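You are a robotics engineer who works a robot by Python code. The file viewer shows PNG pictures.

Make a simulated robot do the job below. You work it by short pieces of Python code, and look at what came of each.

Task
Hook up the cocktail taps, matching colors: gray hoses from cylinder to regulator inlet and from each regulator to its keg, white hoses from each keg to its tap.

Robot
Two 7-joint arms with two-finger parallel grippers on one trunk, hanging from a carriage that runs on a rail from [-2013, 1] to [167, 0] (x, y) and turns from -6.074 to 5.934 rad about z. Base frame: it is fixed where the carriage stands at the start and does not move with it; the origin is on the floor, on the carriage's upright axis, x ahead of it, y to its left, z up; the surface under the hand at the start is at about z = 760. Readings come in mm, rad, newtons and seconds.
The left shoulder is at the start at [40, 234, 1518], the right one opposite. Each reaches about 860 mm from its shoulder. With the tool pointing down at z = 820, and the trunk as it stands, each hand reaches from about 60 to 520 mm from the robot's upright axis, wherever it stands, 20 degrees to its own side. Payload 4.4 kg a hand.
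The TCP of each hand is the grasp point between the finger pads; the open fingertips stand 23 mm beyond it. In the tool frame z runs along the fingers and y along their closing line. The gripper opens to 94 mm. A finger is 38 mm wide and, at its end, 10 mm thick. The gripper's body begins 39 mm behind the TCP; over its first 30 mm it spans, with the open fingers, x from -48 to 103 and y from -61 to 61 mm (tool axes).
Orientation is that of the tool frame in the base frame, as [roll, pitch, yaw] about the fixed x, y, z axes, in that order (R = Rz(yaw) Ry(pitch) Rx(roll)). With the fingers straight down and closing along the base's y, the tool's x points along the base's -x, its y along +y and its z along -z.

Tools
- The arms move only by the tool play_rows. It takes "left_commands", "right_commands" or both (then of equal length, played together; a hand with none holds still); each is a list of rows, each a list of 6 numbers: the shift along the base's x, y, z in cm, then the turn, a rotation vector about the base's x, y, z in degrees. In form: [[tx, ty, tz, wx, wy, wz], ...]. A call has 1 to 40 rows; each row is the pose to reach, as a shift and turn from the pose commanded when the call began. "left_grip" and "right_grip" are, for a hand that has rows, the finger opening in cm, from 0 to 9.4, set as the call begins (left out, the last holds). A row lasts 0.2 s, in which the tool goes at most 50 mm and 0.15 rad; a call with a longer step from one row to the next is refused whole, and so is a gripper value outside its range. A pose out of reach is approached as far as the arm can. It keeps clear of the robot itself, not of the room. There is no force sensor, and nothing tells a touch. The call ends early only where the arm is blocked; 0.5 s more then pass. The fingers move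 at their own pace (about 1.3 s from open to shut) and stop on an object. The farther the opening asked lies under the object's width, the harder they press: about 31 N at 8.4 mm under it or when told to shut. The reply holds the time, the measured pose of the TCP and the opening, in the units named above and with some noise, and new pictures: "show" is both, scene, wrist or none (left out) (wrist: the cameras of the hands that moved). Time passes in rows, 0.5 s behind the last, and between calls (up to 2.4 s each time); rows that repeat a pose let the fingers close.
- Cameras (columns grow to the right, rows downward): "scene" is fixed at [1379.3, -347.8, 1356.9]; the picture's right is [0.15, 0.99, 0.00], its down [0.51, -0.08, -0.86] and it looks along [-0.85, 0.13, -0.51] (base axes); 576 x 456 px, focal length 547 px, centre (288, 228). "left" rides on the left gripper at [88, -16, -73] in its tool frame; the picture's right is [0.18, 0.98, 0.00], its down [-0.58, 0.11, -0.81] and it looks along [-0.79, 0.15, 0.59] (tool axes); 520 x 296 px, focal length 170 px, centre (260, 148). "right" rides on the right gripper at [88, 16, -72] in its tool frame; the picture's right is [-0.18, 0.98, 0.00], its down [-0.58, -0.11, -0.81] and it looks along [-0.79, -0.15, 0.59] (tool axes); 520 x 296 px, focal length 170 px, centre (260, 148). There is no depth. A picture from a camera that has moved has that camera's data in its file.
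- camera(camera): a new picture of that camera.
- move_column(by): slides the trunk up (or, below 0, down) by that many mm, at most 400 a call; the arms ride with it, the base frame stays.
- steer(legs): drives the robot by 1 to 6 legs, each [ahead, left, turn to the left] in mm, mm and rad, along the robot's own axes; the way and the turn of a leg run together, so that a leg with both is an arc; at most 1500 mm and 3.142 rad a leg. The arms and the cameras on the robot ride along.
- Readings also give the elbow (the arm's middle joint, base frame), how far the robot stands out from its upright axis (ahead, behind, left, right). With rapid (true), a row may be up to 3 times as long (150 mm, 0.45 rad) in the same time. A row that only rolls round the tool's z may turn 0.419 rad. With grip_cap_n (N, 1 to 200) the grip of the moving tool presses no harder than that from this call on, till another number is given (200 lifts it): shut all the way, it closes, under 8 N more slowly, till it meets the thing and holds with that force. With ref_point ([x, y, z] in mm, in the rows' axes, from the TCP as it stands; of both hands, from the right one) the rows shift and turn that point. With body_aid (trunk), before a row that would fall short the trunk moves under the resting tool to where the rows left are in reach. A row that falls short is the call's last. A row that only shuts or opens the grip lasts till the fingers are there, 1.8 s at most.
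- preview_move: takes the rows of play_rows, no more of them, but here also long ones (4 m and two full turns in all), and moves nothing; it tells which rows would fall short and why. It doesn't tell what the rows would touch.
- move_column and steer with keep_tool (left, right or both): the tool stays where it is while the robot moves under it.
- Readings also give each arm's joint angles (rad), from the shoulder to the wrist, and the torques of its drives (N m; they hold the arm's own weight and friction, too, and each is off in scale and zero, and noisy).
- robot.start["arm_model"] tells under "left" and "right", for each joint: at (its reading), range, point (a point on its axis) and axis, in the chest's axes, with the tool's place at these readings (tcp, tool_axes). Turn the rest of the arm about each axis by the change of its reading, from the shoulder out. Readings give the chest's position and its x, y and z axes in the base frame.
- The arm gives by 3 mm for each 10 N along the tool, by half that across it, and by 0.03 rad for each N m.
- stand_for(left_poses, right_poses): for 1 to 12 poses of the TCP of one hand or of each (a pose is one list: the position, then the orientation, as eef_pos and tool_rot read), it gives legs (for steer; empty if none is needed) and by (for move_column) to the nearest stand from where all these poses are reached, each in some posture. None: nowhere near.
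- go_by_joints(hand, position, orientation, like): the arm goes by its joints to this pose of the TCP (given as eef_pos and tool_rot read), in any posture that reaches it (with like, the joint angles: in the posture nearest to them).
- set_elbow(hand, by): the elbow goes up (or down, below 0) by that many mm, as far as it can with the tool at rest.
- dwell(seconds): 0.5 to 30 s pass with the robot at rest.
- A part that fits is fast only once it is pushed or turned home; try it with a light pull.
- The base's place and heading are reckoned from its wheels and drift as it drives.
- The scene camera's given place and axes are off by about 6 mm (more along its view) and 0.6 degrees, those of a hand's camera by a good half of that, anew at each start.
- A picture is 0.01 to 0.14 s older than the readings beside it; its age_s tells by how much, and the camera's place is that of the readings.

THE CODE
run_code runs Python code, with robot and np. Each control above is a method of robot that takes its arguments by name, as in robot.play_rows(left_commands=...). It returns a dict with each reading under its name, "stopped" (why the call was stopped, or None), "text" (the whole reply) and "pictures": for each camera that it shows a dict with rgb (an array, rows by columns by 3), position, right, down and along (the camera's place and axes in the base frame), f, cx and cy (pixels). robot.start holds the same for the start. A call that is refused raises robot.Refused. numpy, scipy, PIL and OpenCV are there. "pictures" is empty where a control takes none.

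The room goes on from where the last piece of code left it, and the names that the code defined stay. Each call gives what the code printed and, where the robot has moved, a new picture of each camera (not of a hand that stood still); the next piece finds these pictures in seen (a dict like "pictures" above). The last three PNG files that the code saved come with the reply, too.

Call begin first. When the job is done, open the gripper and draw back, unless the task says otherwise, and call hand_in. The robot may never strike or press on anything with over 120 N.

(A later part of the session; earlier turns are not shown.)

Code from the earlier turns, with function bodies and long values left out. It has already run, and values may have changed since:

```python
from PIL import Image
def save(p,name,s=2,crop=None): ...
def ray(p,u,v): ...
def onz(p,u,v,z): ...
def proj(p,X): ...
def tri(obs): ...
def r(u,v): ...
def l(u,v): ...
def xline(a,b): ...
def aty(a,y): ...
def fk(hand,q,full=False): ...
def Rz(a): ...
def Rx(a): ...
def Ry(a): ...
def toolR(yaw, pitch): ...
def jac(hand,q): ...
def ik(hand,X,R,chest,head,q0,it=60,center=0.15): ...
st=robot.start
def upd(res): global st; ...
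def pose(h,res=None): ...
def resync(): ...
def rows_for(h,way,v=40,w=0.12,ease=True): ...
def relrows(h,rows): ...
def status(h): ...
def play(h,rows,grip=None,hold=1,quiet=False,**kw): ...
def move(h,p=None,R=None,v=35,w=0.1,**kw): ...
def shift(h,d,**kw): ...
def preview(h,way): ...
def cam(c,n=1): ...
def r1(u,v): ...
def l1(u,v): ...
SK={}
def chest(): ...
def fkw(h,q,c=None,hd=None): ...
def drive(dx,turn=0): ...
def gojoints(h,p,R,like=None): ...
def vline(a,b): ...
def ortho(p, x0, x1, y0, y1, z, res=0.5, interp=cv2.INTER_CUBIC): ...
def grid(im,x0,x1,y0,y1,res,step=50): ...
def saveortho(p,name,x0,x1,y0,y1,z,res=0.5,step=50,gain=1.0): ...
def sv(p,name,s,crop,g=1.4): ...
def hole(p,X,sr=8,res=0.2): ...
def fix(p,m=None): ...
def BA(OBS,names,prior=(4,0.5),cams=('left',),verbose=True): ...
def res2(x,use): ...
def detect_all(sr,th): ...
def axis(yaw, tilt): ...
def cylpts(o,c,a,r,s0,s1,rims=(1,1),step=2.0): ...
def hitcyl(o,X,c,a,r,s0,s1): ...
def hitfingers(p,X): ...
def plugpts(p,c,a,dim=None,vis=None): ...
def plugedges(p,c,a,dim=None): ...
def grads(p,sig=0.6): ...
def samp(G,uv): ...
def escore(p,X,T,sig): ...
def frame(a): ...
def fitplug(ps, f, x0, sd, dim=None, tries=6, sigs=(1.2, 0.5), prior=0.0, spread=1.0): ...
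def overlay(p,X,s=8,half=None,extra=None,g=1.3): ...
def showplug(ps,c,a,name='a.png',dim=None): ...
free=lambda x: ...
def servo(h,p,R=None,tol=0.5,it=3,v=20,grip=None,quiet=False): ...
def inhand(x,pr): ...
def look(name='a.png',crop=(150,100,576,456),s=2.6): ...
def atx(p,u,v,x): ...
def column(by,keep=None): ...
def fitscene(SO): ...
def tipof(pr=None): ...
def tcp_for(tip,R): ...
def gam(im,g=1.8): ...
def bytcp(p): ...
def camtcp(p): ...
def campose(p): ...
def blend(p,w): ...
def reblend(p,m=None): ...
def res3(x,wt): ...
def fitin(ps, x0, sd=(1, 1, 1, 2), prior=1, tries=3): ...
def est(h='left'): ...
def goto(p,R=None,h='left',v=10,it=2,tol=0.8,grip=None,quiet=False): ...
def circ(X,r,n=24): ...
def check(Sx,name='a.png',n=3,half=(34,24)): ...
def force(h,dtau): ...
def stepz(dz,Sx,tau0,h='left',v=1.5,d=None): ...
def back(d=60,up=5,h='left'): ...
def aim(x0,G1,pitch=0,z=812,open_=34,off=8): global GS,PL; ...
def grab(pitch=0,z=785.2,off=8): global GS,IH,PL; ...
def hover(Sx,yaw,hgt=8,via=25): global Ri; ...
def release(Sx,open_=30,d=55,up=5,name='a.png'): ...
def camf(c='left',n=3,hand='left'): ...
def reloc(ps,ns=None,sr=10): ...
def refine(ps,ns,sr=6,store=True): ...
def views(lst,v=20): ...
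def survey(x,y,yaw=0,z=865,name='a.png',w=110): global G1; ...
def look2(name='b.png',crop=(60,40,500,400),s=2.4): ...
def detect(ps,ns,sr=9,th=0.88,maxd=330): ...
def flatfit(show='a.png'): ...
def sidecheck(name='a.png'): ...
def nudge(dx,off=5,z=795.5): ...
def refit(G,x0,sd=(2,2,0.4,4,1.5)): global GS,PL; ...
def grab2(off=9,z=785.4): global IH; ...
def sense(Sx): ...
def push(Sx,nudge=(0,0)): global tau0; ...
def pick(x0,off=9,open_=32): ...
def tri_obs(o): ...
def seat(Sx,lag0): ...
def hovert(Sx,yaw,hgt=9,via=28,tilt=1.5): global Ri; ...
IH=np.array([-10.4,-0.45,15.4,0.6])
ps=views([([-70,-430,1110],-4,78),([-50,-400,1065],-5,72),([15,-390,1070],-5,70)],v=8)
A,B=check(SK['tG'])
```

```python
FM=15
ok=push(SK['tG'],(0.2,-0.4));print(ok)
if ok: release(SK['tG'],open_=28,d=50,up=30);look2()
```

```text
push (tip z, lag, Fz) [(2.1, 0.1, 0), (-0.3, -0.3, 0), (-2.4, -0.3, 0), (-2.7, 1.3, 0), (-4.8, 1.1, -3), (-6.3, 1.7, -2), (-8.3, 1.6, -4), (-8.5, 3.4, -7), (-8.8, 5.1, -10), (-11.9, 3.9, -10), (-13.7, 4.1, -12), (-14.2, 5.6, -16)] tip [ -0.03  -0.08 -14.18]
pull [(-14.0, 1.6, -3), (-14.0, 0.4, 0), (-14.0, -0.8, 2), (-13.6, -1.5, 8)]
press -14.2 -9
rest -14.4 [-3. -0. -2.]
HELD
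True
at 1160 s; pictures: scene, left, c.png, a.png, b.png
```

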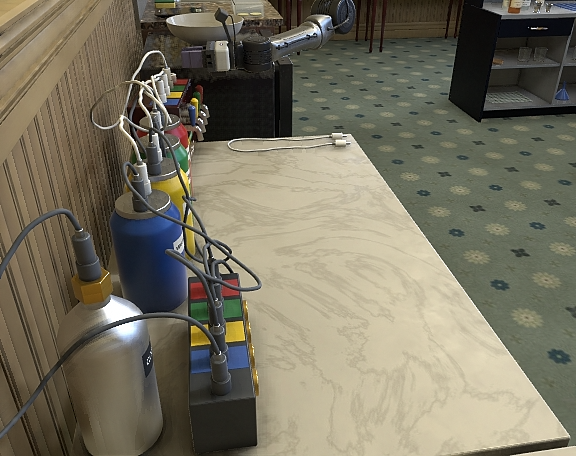

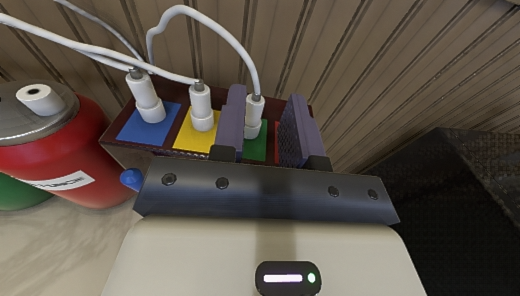

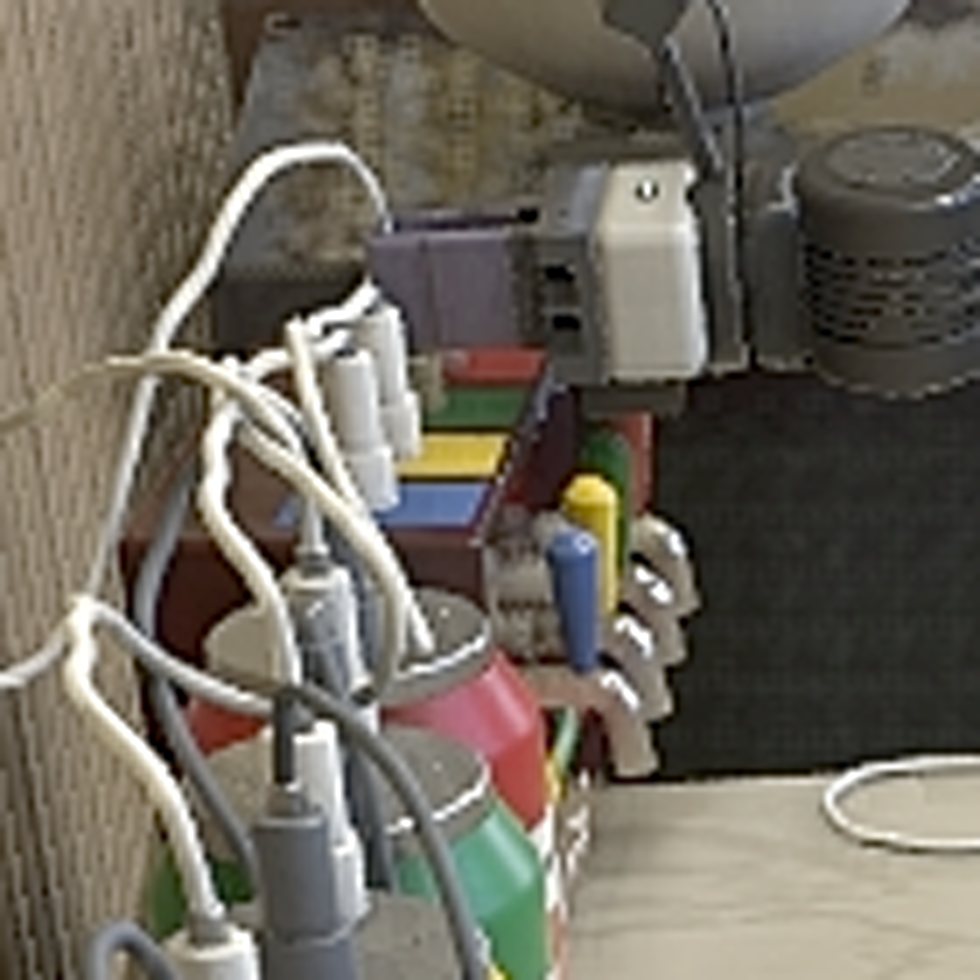

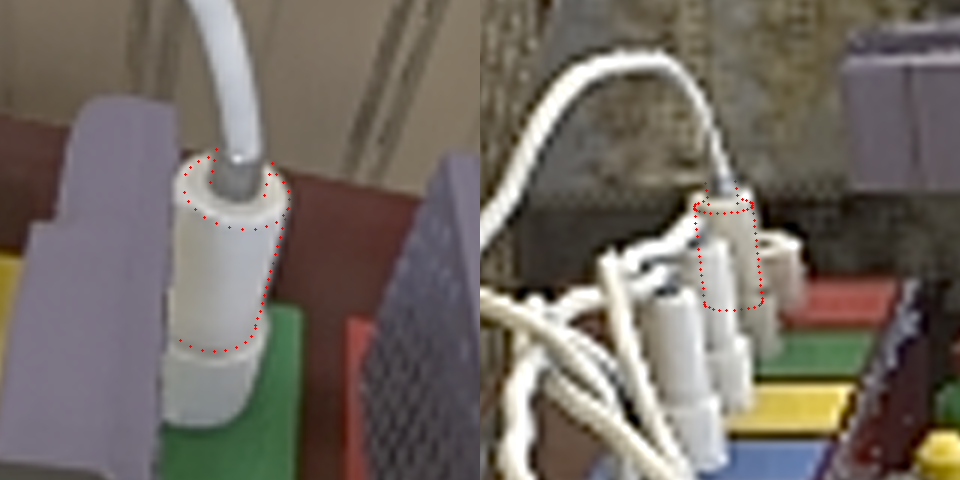

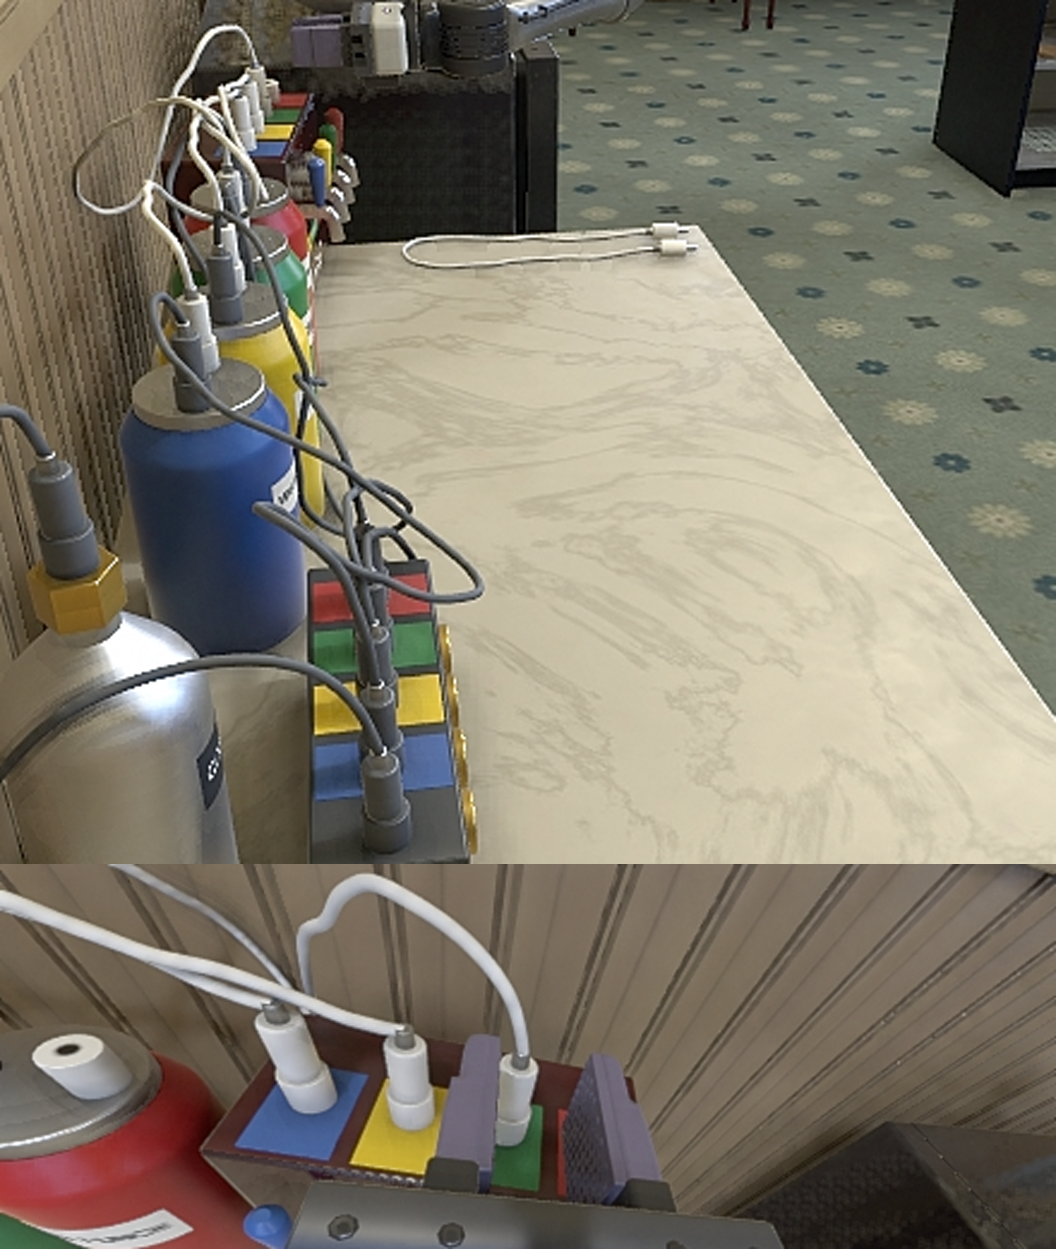

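```python
back(100,30)
print(preview('left',[([150,-300,1100],toolR(0,66)),([191,-420,1060],toolR(0,89)),([191,-420,985],toolR(0,89))]))
ps=views([([40,-290,1100],0,70),([130,-370,1110],0,62),([195,-375,1110],0,62)],v=15)
Image.fromarray(np.vstack([p['rgb'][:200] for p in ps[1:]])).resize((1560,1200),Image.BICUBIC).save('b.png')
reloc(ps,['kRw','tR'])
move('left',[60,-120,1030],toolR(0,45),v=22,quiet=True)
survey(-25,33,0)
```

```text
every row is in reach
None
reloc 4 obs; shift [-1.23  0.16] deg -0.07 res [('kRw', [0.2, -0.0]), ('tR', [0.7, 0.1]), ('kRw', [0.1, 0.0]), ('kRw', [-0.8, -0.1])]
[-0.798, 0.122, 0.579, 1.66, 1.33, -0.794, 1.728]
at 1175 s; pictures: scene, left, b.png, a.png
```

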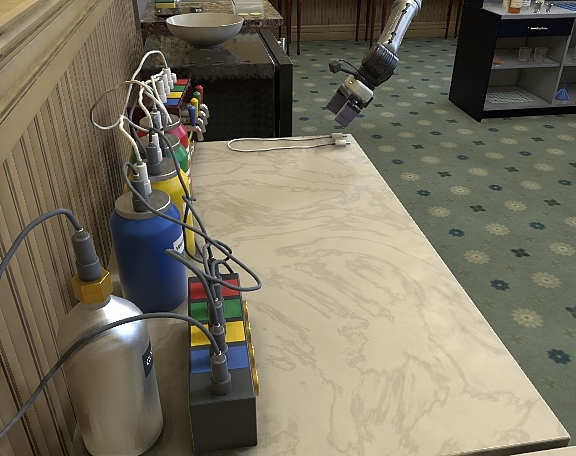

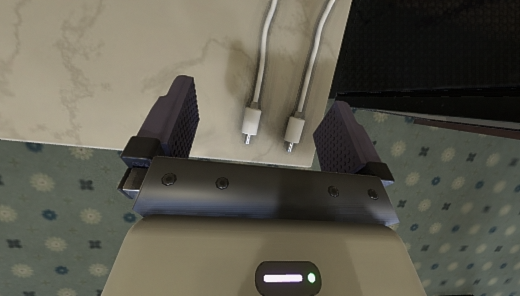

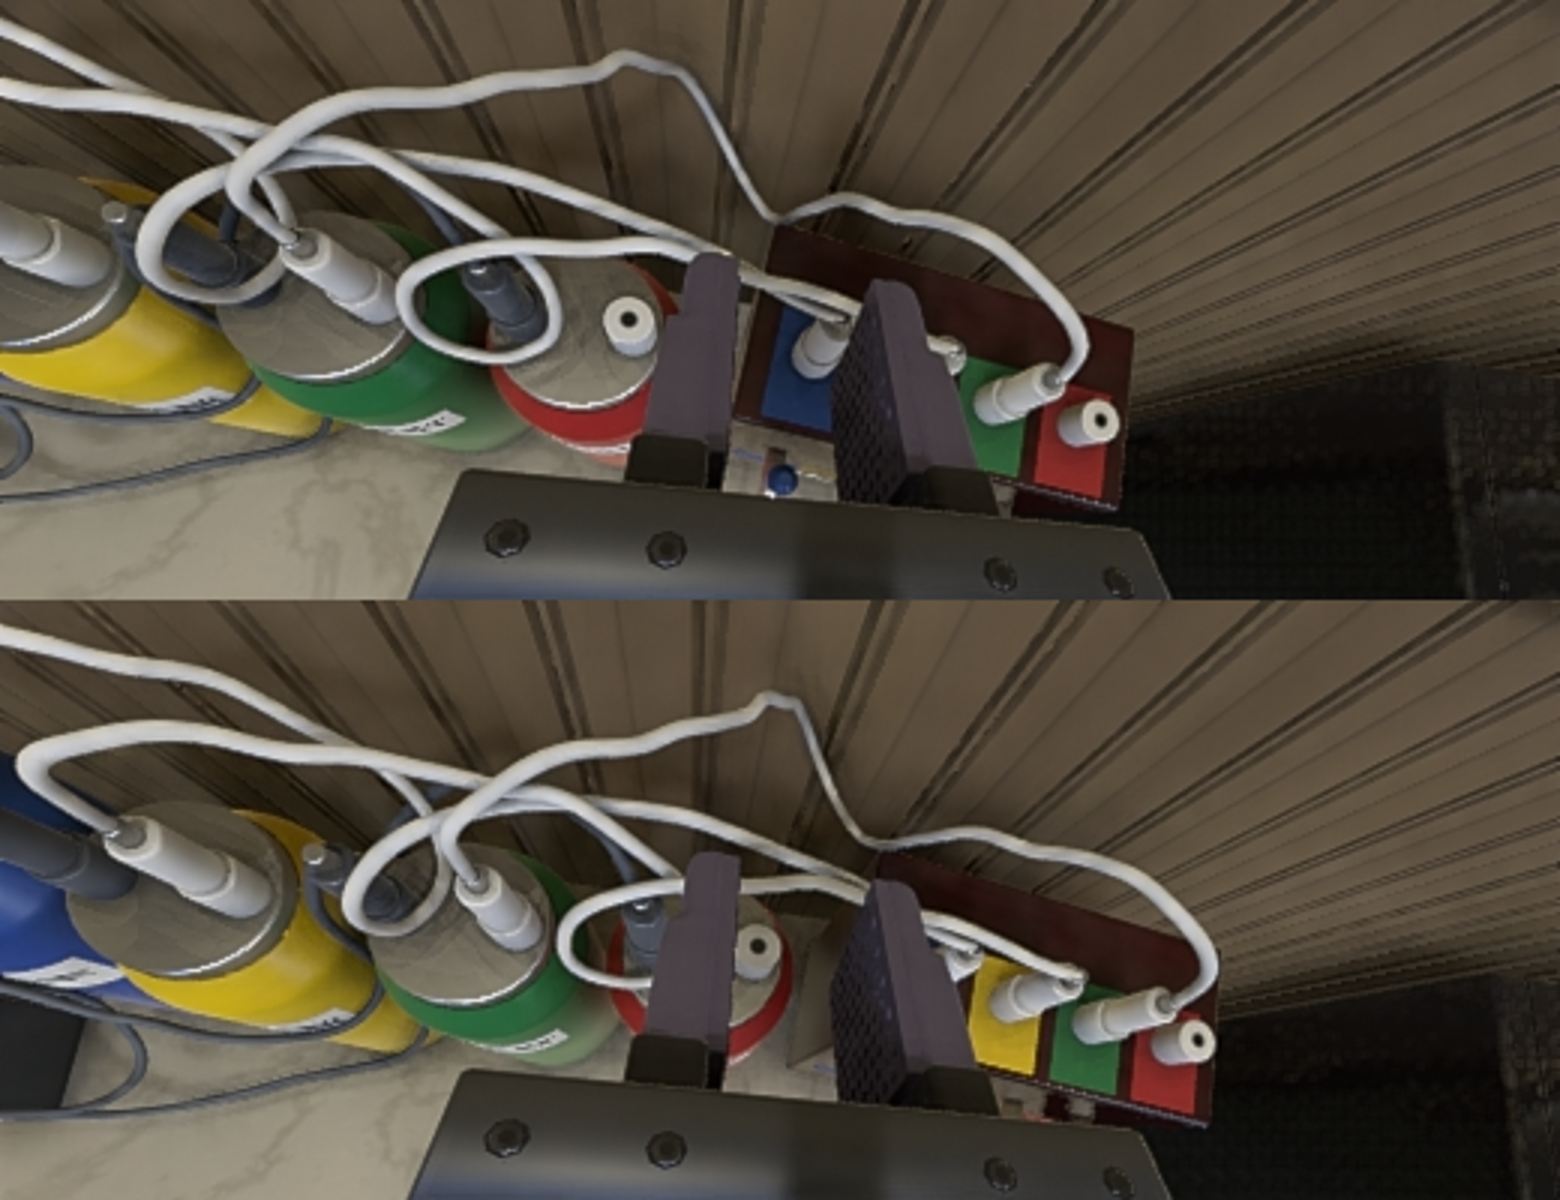

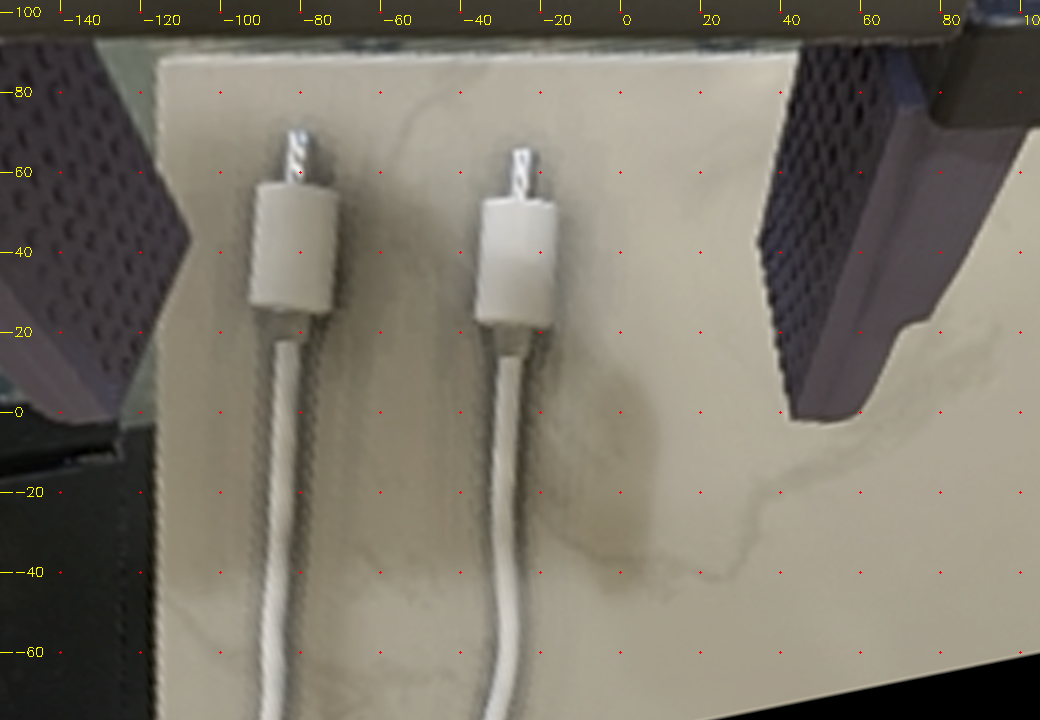

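```python
pick([-26.2,37.3,769.3,-3,0],off=9,open_=32);IH[1]=-0.45
if st['left_grip_width']<20:
    shift('left',[45,-10,0],v=6,hold=3,quiet=True)
    G=camf();saveortho(G,'c.png',-160,100,-130,100,769,0.3,20,1.3)
```

```text
plug [-25.1   36.31 770.97  -3.4    3.1 ] -4.19 q [-0.628, 0.18, 0.412, 1.628, 0.421, -1.126, 2.344]
at [-25.18  28.78 785.46] plug before closing, tool frame [-5.52 -0.48 12.97] tilt 4.0 skew -0.6
grip 17.4
IH [-5.5  -0.59 12.68  3.38] -4.28
flat: zt 16.3 tl 0.2 -> [-8.45  0.21 15.78  0.17] -3.54
IH used [-7.57 -0.03 14.85  1.14]
at 1187 s; pictures: scene, left, b.png, a.png, c.png
```

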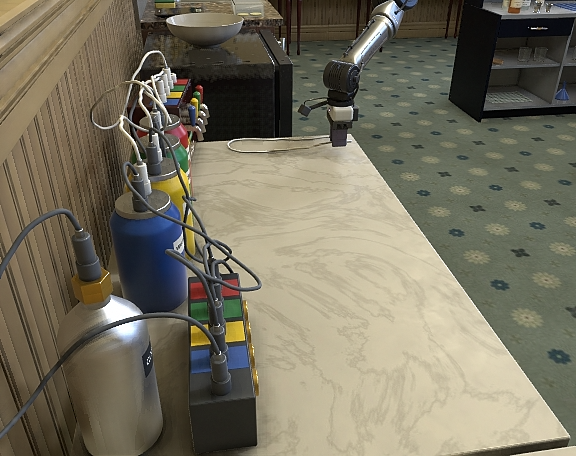

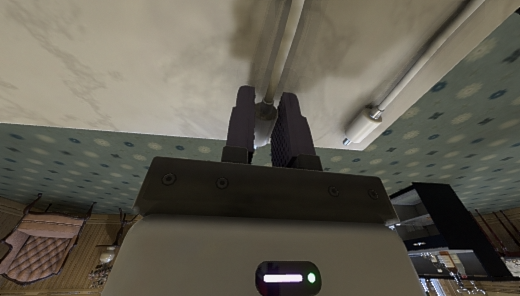

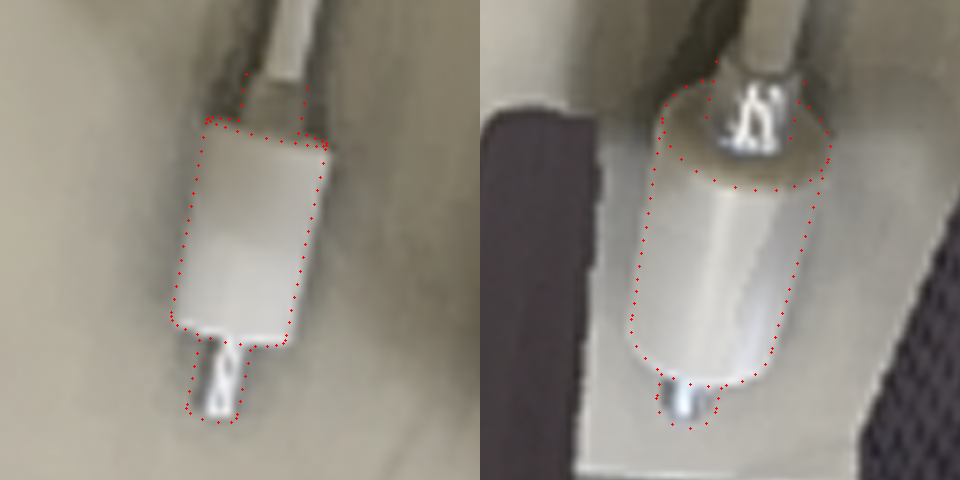

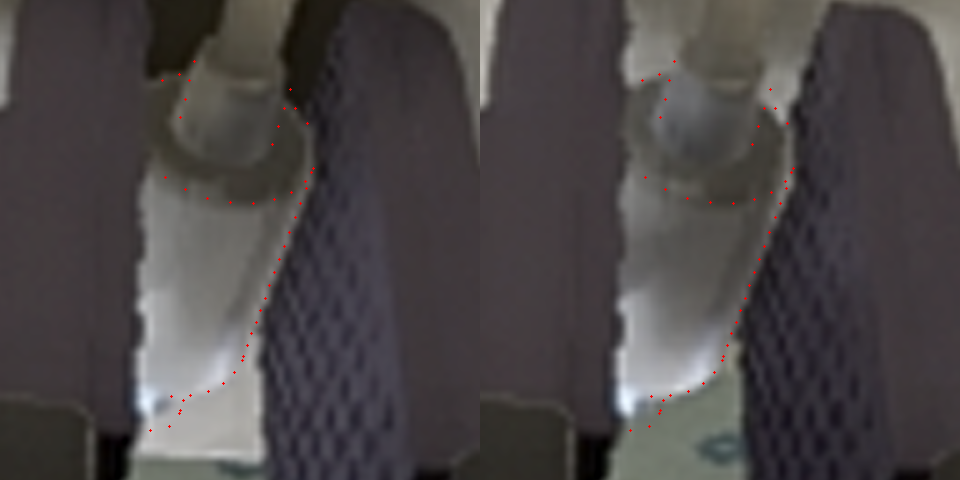

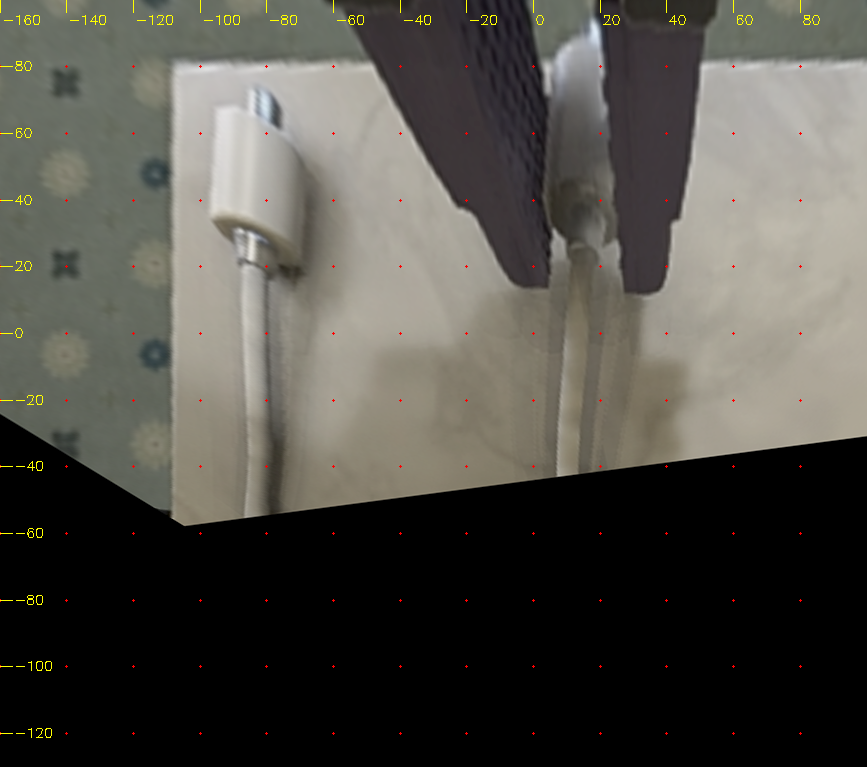

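```python
IH=np.array([-8.2,-0.45,15.6,0.6])
ims=[]
for p,yaw,pit in [([90,0,835],-3,10),([150,-20,880],-5,28)]:
    move('left',p,toolR(yaw,pit),v=7,hold=2,quiet=True)
    G=camf();ims.append(G['rgb'])
Image.fromarray(np.vstack(ims)).resize((1040,1184),Image.BICUBIC).save('a.png')
```

```text
at 1192 s; pictures: scene, left, a.png
```

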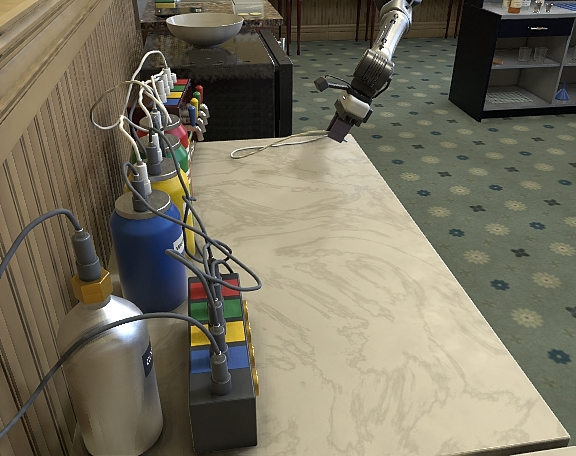

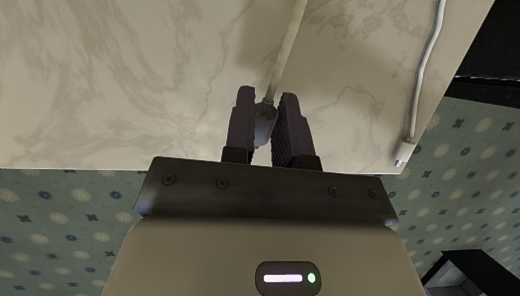

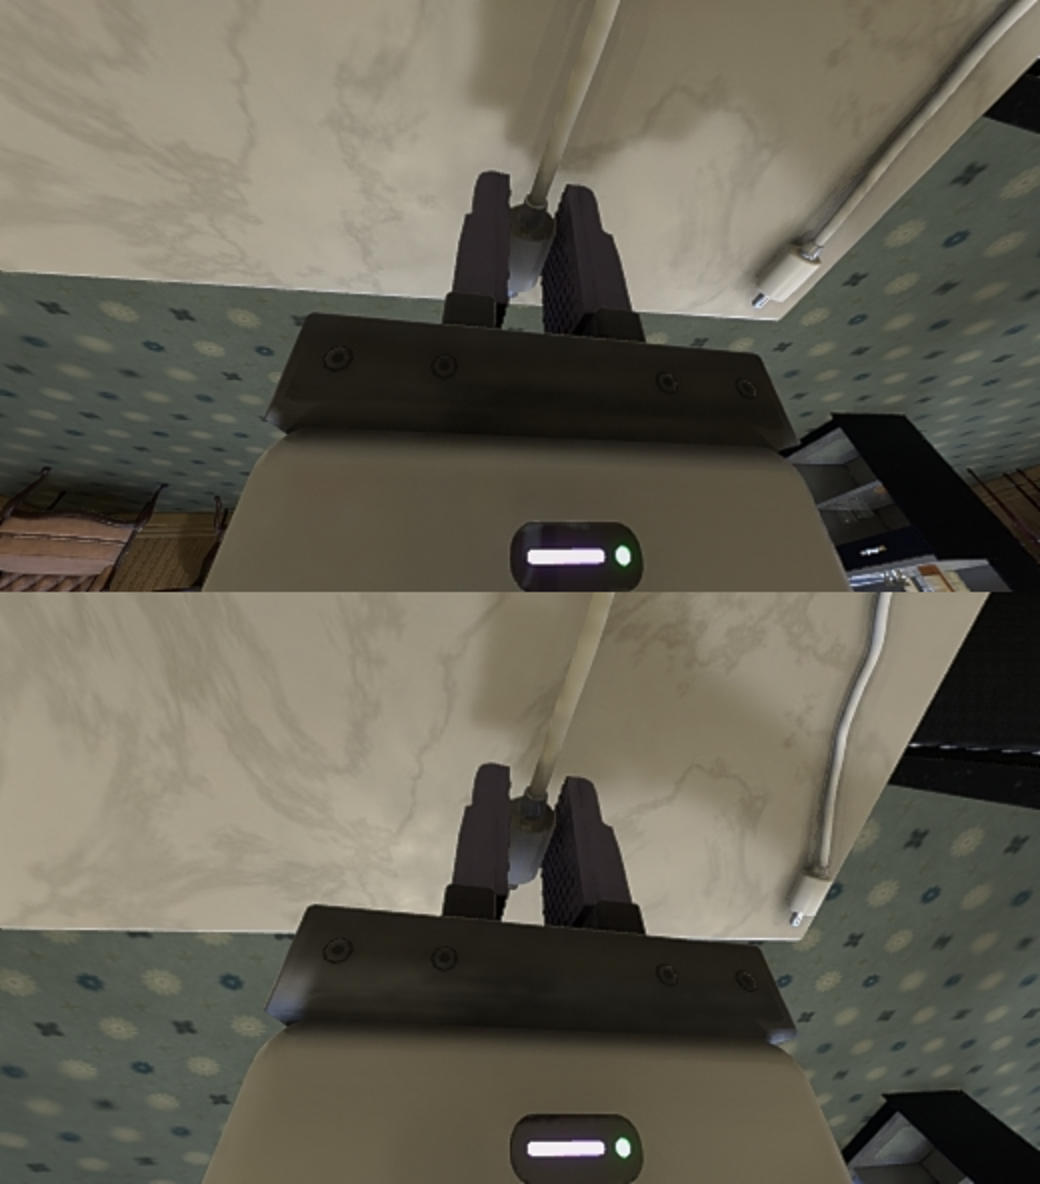

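```python
G=camf();saveortho(G,'a.png',-160,160,-200,100,769,0.33,20,1.3)
B=camf('scene');saveortho(B,'b.png',-150,300,-400,100,763,0.5,50,1.0)
```

```text
at 1192 s; pictures: a.png, b.png
```

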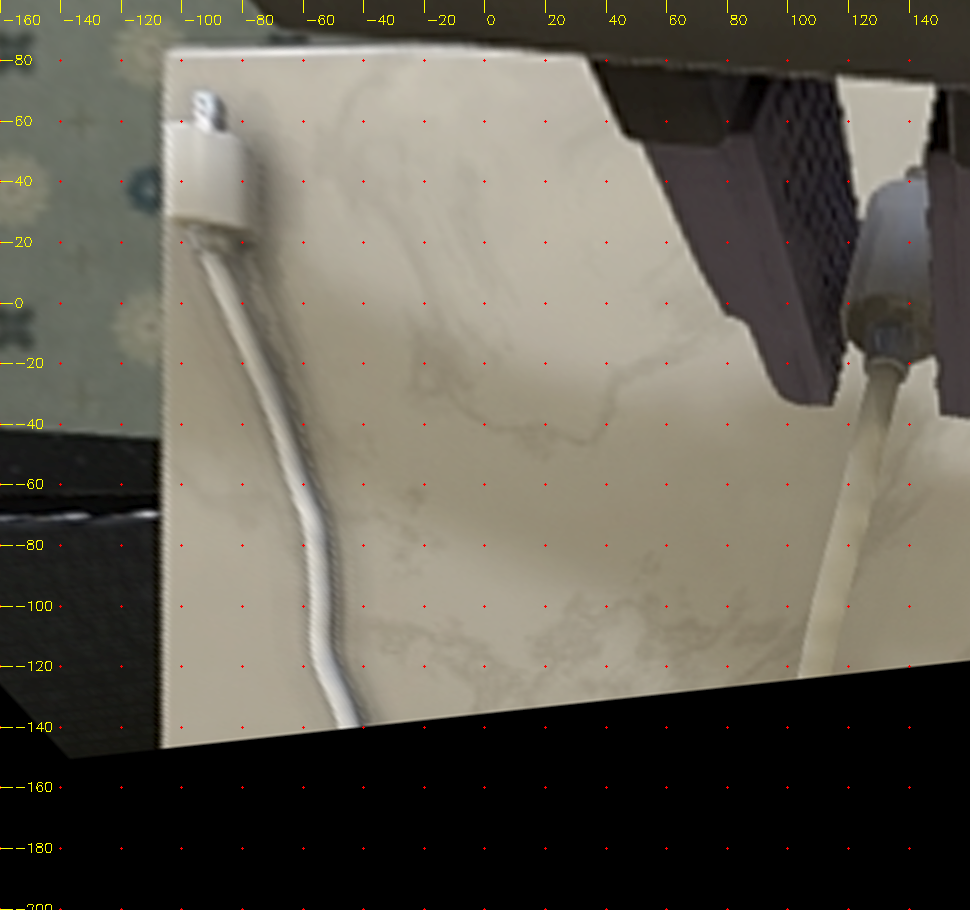

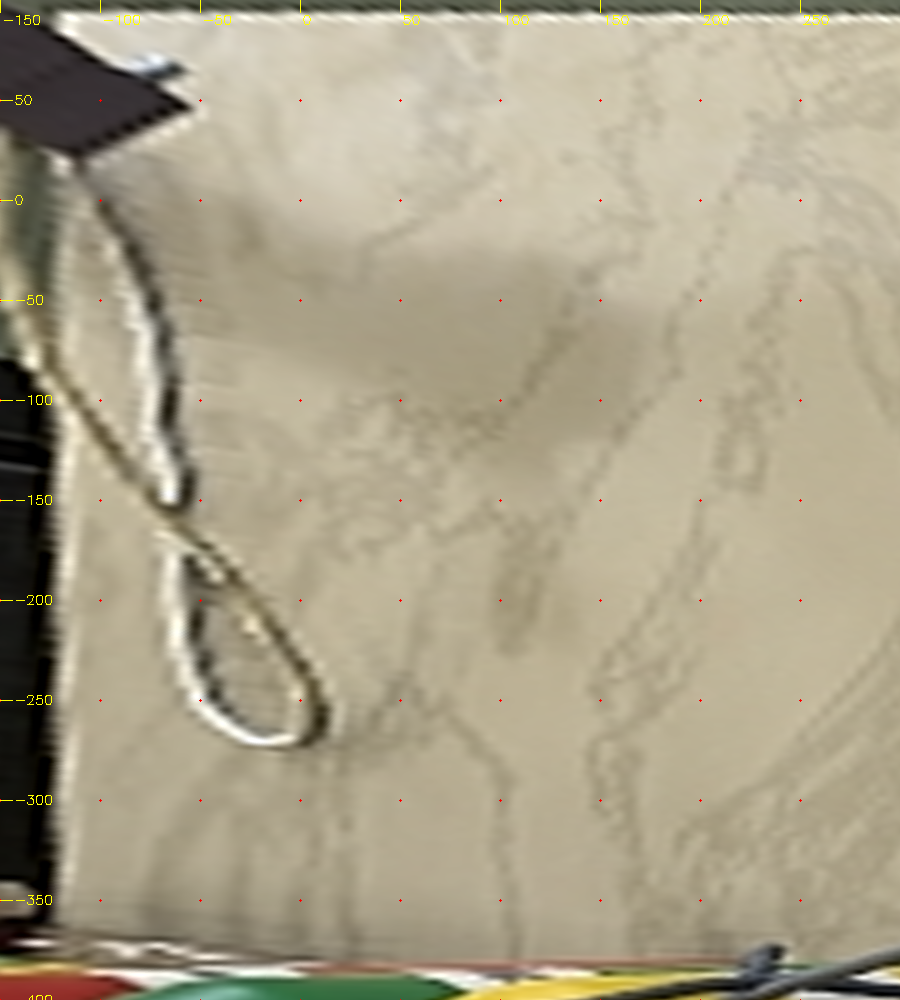

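```python
ims=[]
for p,yaw,pit in [([185,-55,905],-12,33)]:
    move('left',p,toolR(yaw,pit),v=6,hold=2,quiet=True)
G=camf();saveortho(G,'a.png',-160,160,-200,100,769,0.33,20,1.3)
B=camf('scene');sv(B,'b.png',5,(180,90,380,200))
```

```text
at 1196 s; pictures: scene, left, a.png, b.png
```

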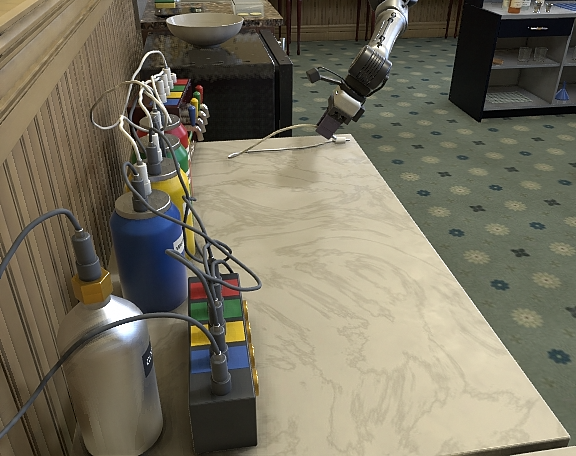

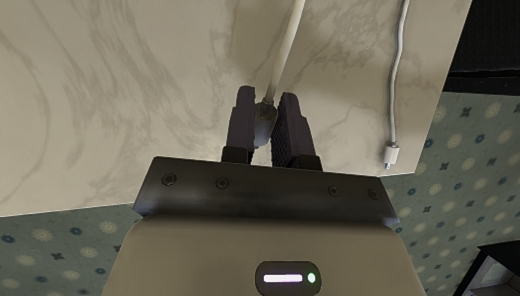

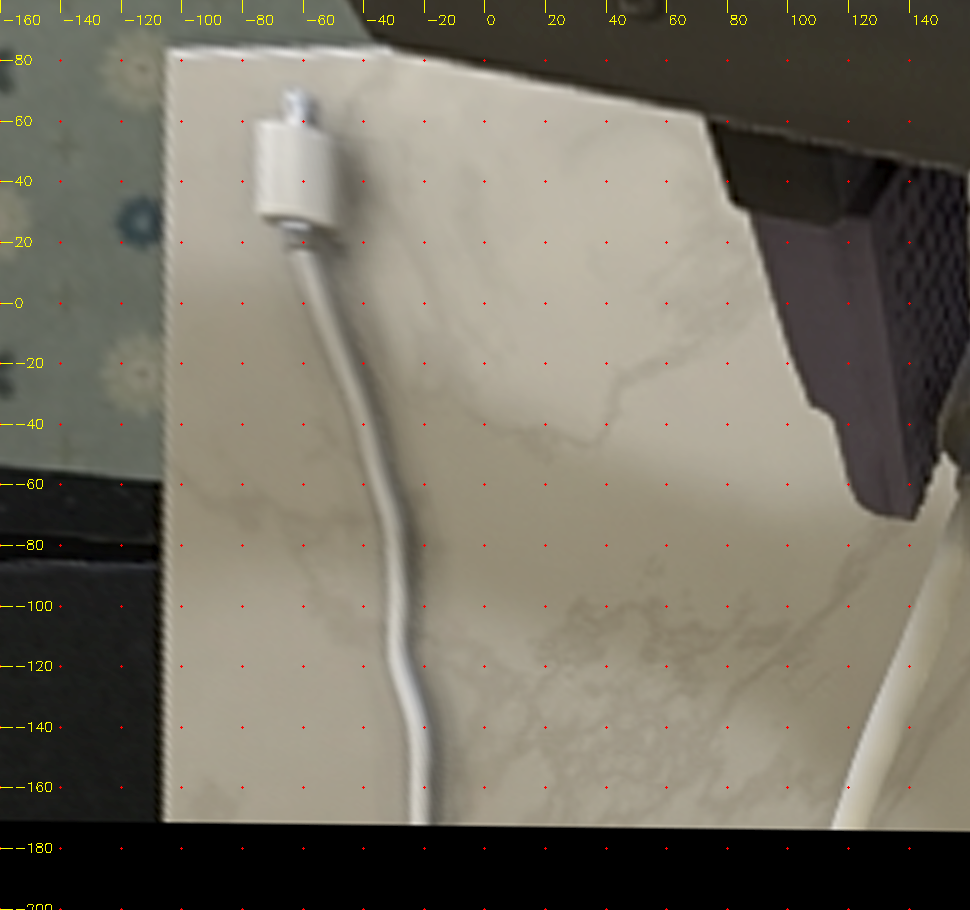

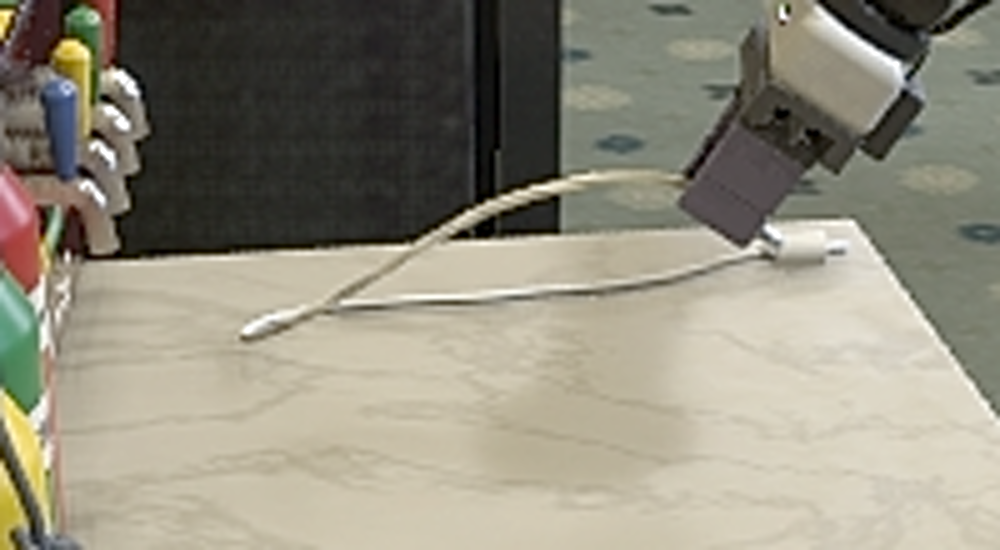

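```python
drive(-355-chest()[0][0])
move('left',[340,-120,1000],toolR(0,60),v=10,quiet=True)
move('left',[330,-230,1060],toolR(8,75),v=10,quiet=True)
ps=views([([240,-300,1065],10,75),([170,-350,1065],10,75)],v=10)
reloc(ps,['kRw','tR']);print(SK['kRw']);look2()
```

```text
robot [-357.9, -0.3, -1.3] chest (array([-357.9,   -0.4, 1453.8]), np.float64(-1.2981150492456934)) out [450.0, 131.0, 729.0, 553.0]
reloc 1 obs; shift [-1.39  0.41] deg -0.07 res [('kRw', [0.0, 0.0])]
[ 190.31 -435.49  970.  ]
at 1211 s; pictures: scene, right, left, b.png
```

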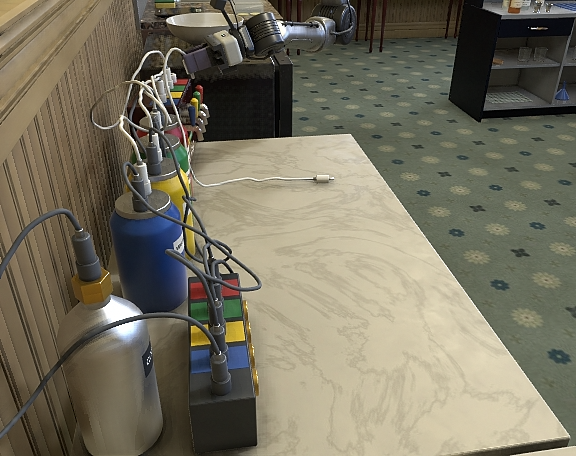

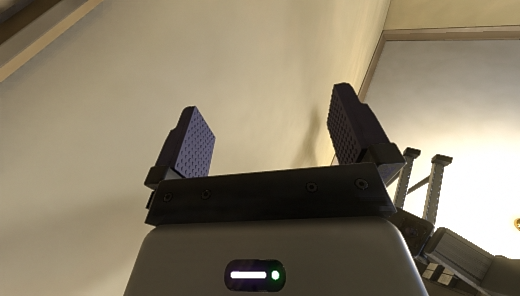

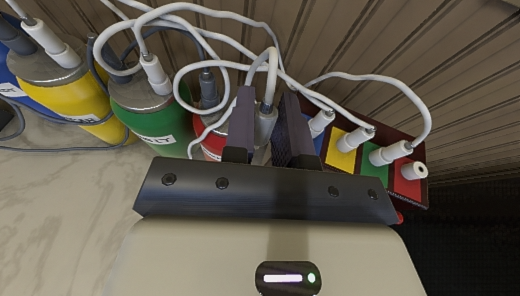

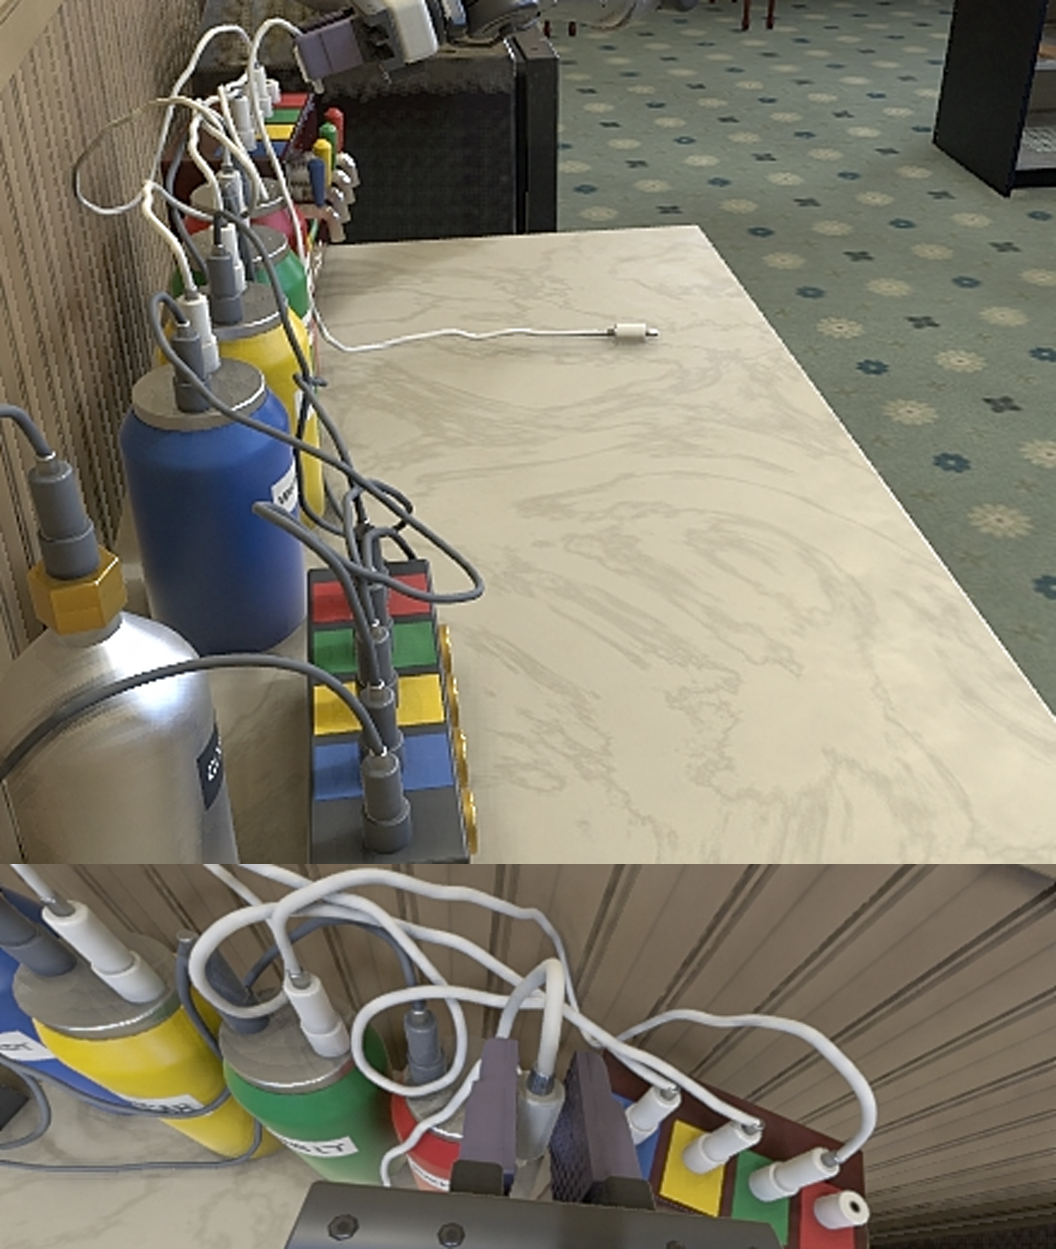

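```python
move('left',[172,-395,1062],toolR(18,86),v=7,quiet=True)
move('left',[183,-418,1050],toolR(18,89),v=6,hold=2,quiet=True)
A=camf();sv(A,'a.png',4,(110,10,420,200));B=camf('scene',3);sv(B,'b.png',6,(80,0,260,200))
```

```text
at 1215 s; pictures: scene, left, a.png, b.png
```

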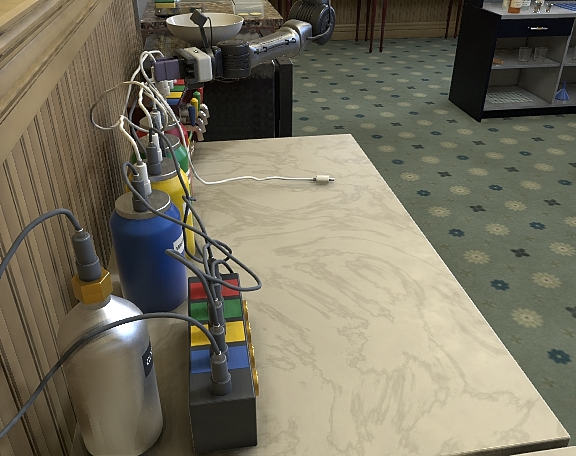

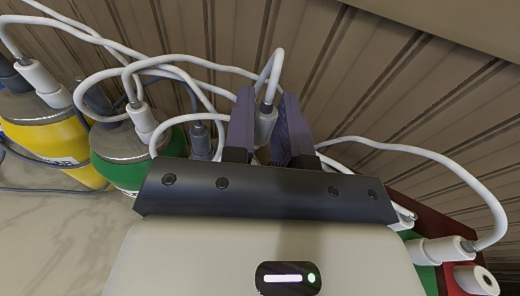

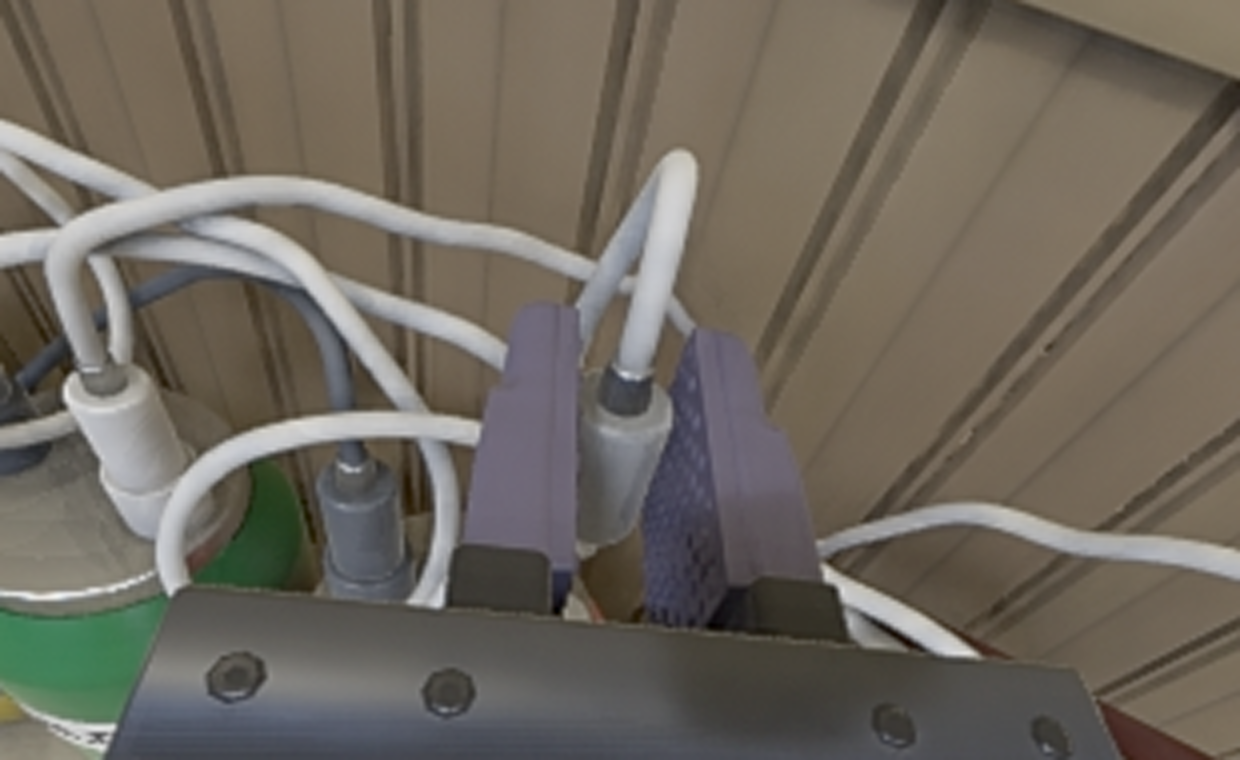

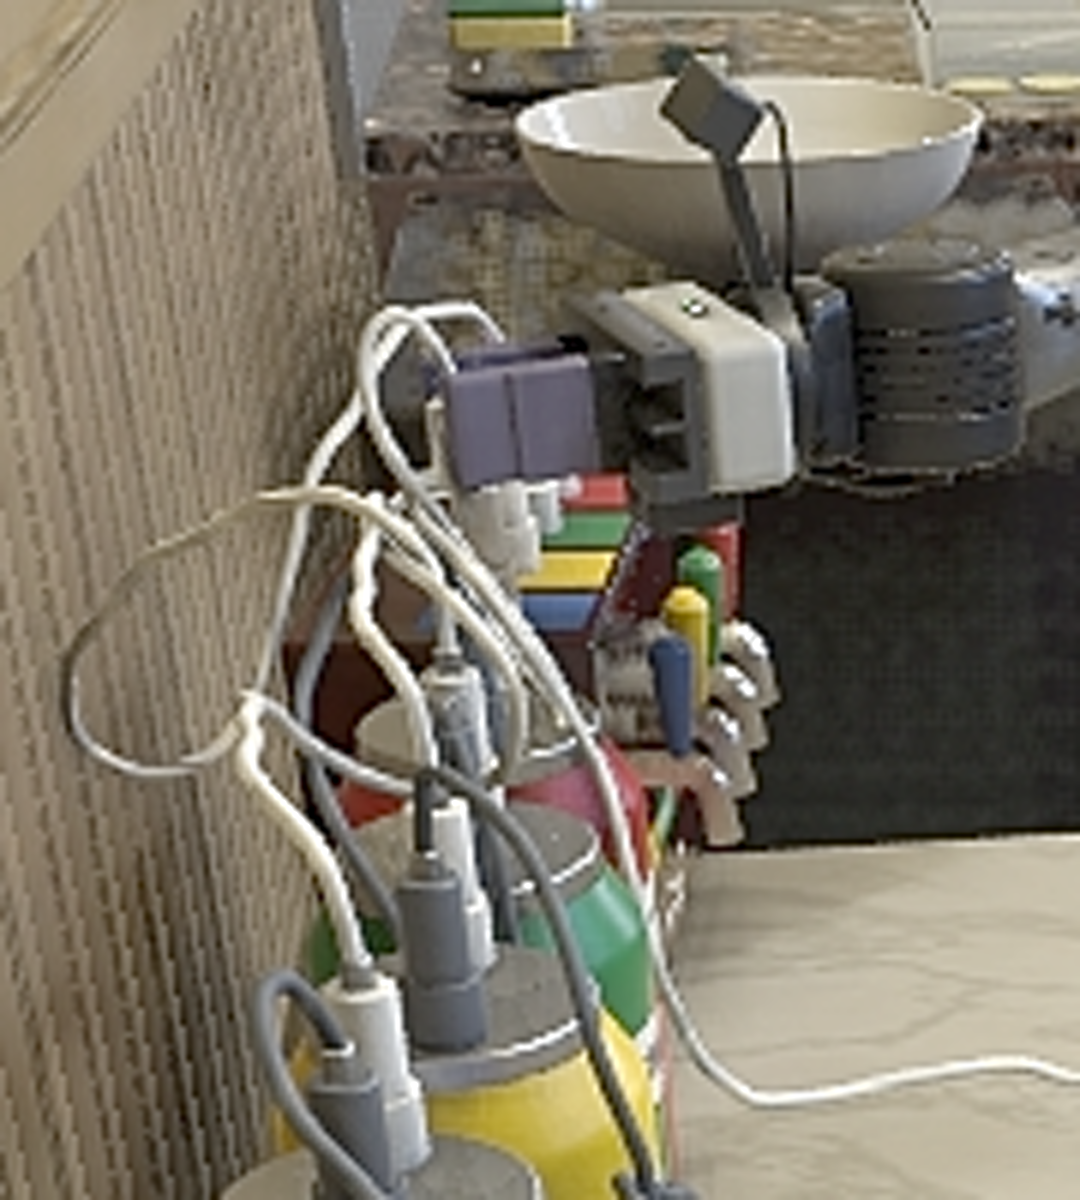

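```python
A,B=hover(SK['kRw'],15,hgt=10,via=25)
sv(A,'b.png',4,(110,10,420,200));sv(B,'c.png',6,(80,0,260,200))
```

```text
goto left at [ 186.51 -419.87 1016.65] miss [ 0.65  0.74 -0.72] rot [-0.14 -0.21  0.03] grip 17.4 q [0.141, -0.026, 0.592, 1.353, 1.627, -0.593, 1.374]
tip-socket (model) [0.8  0.66 9.34] axis [ 0. -0. -1.]
at 1218 s; pictures: scene, left, a.png, b.png, c.png
```

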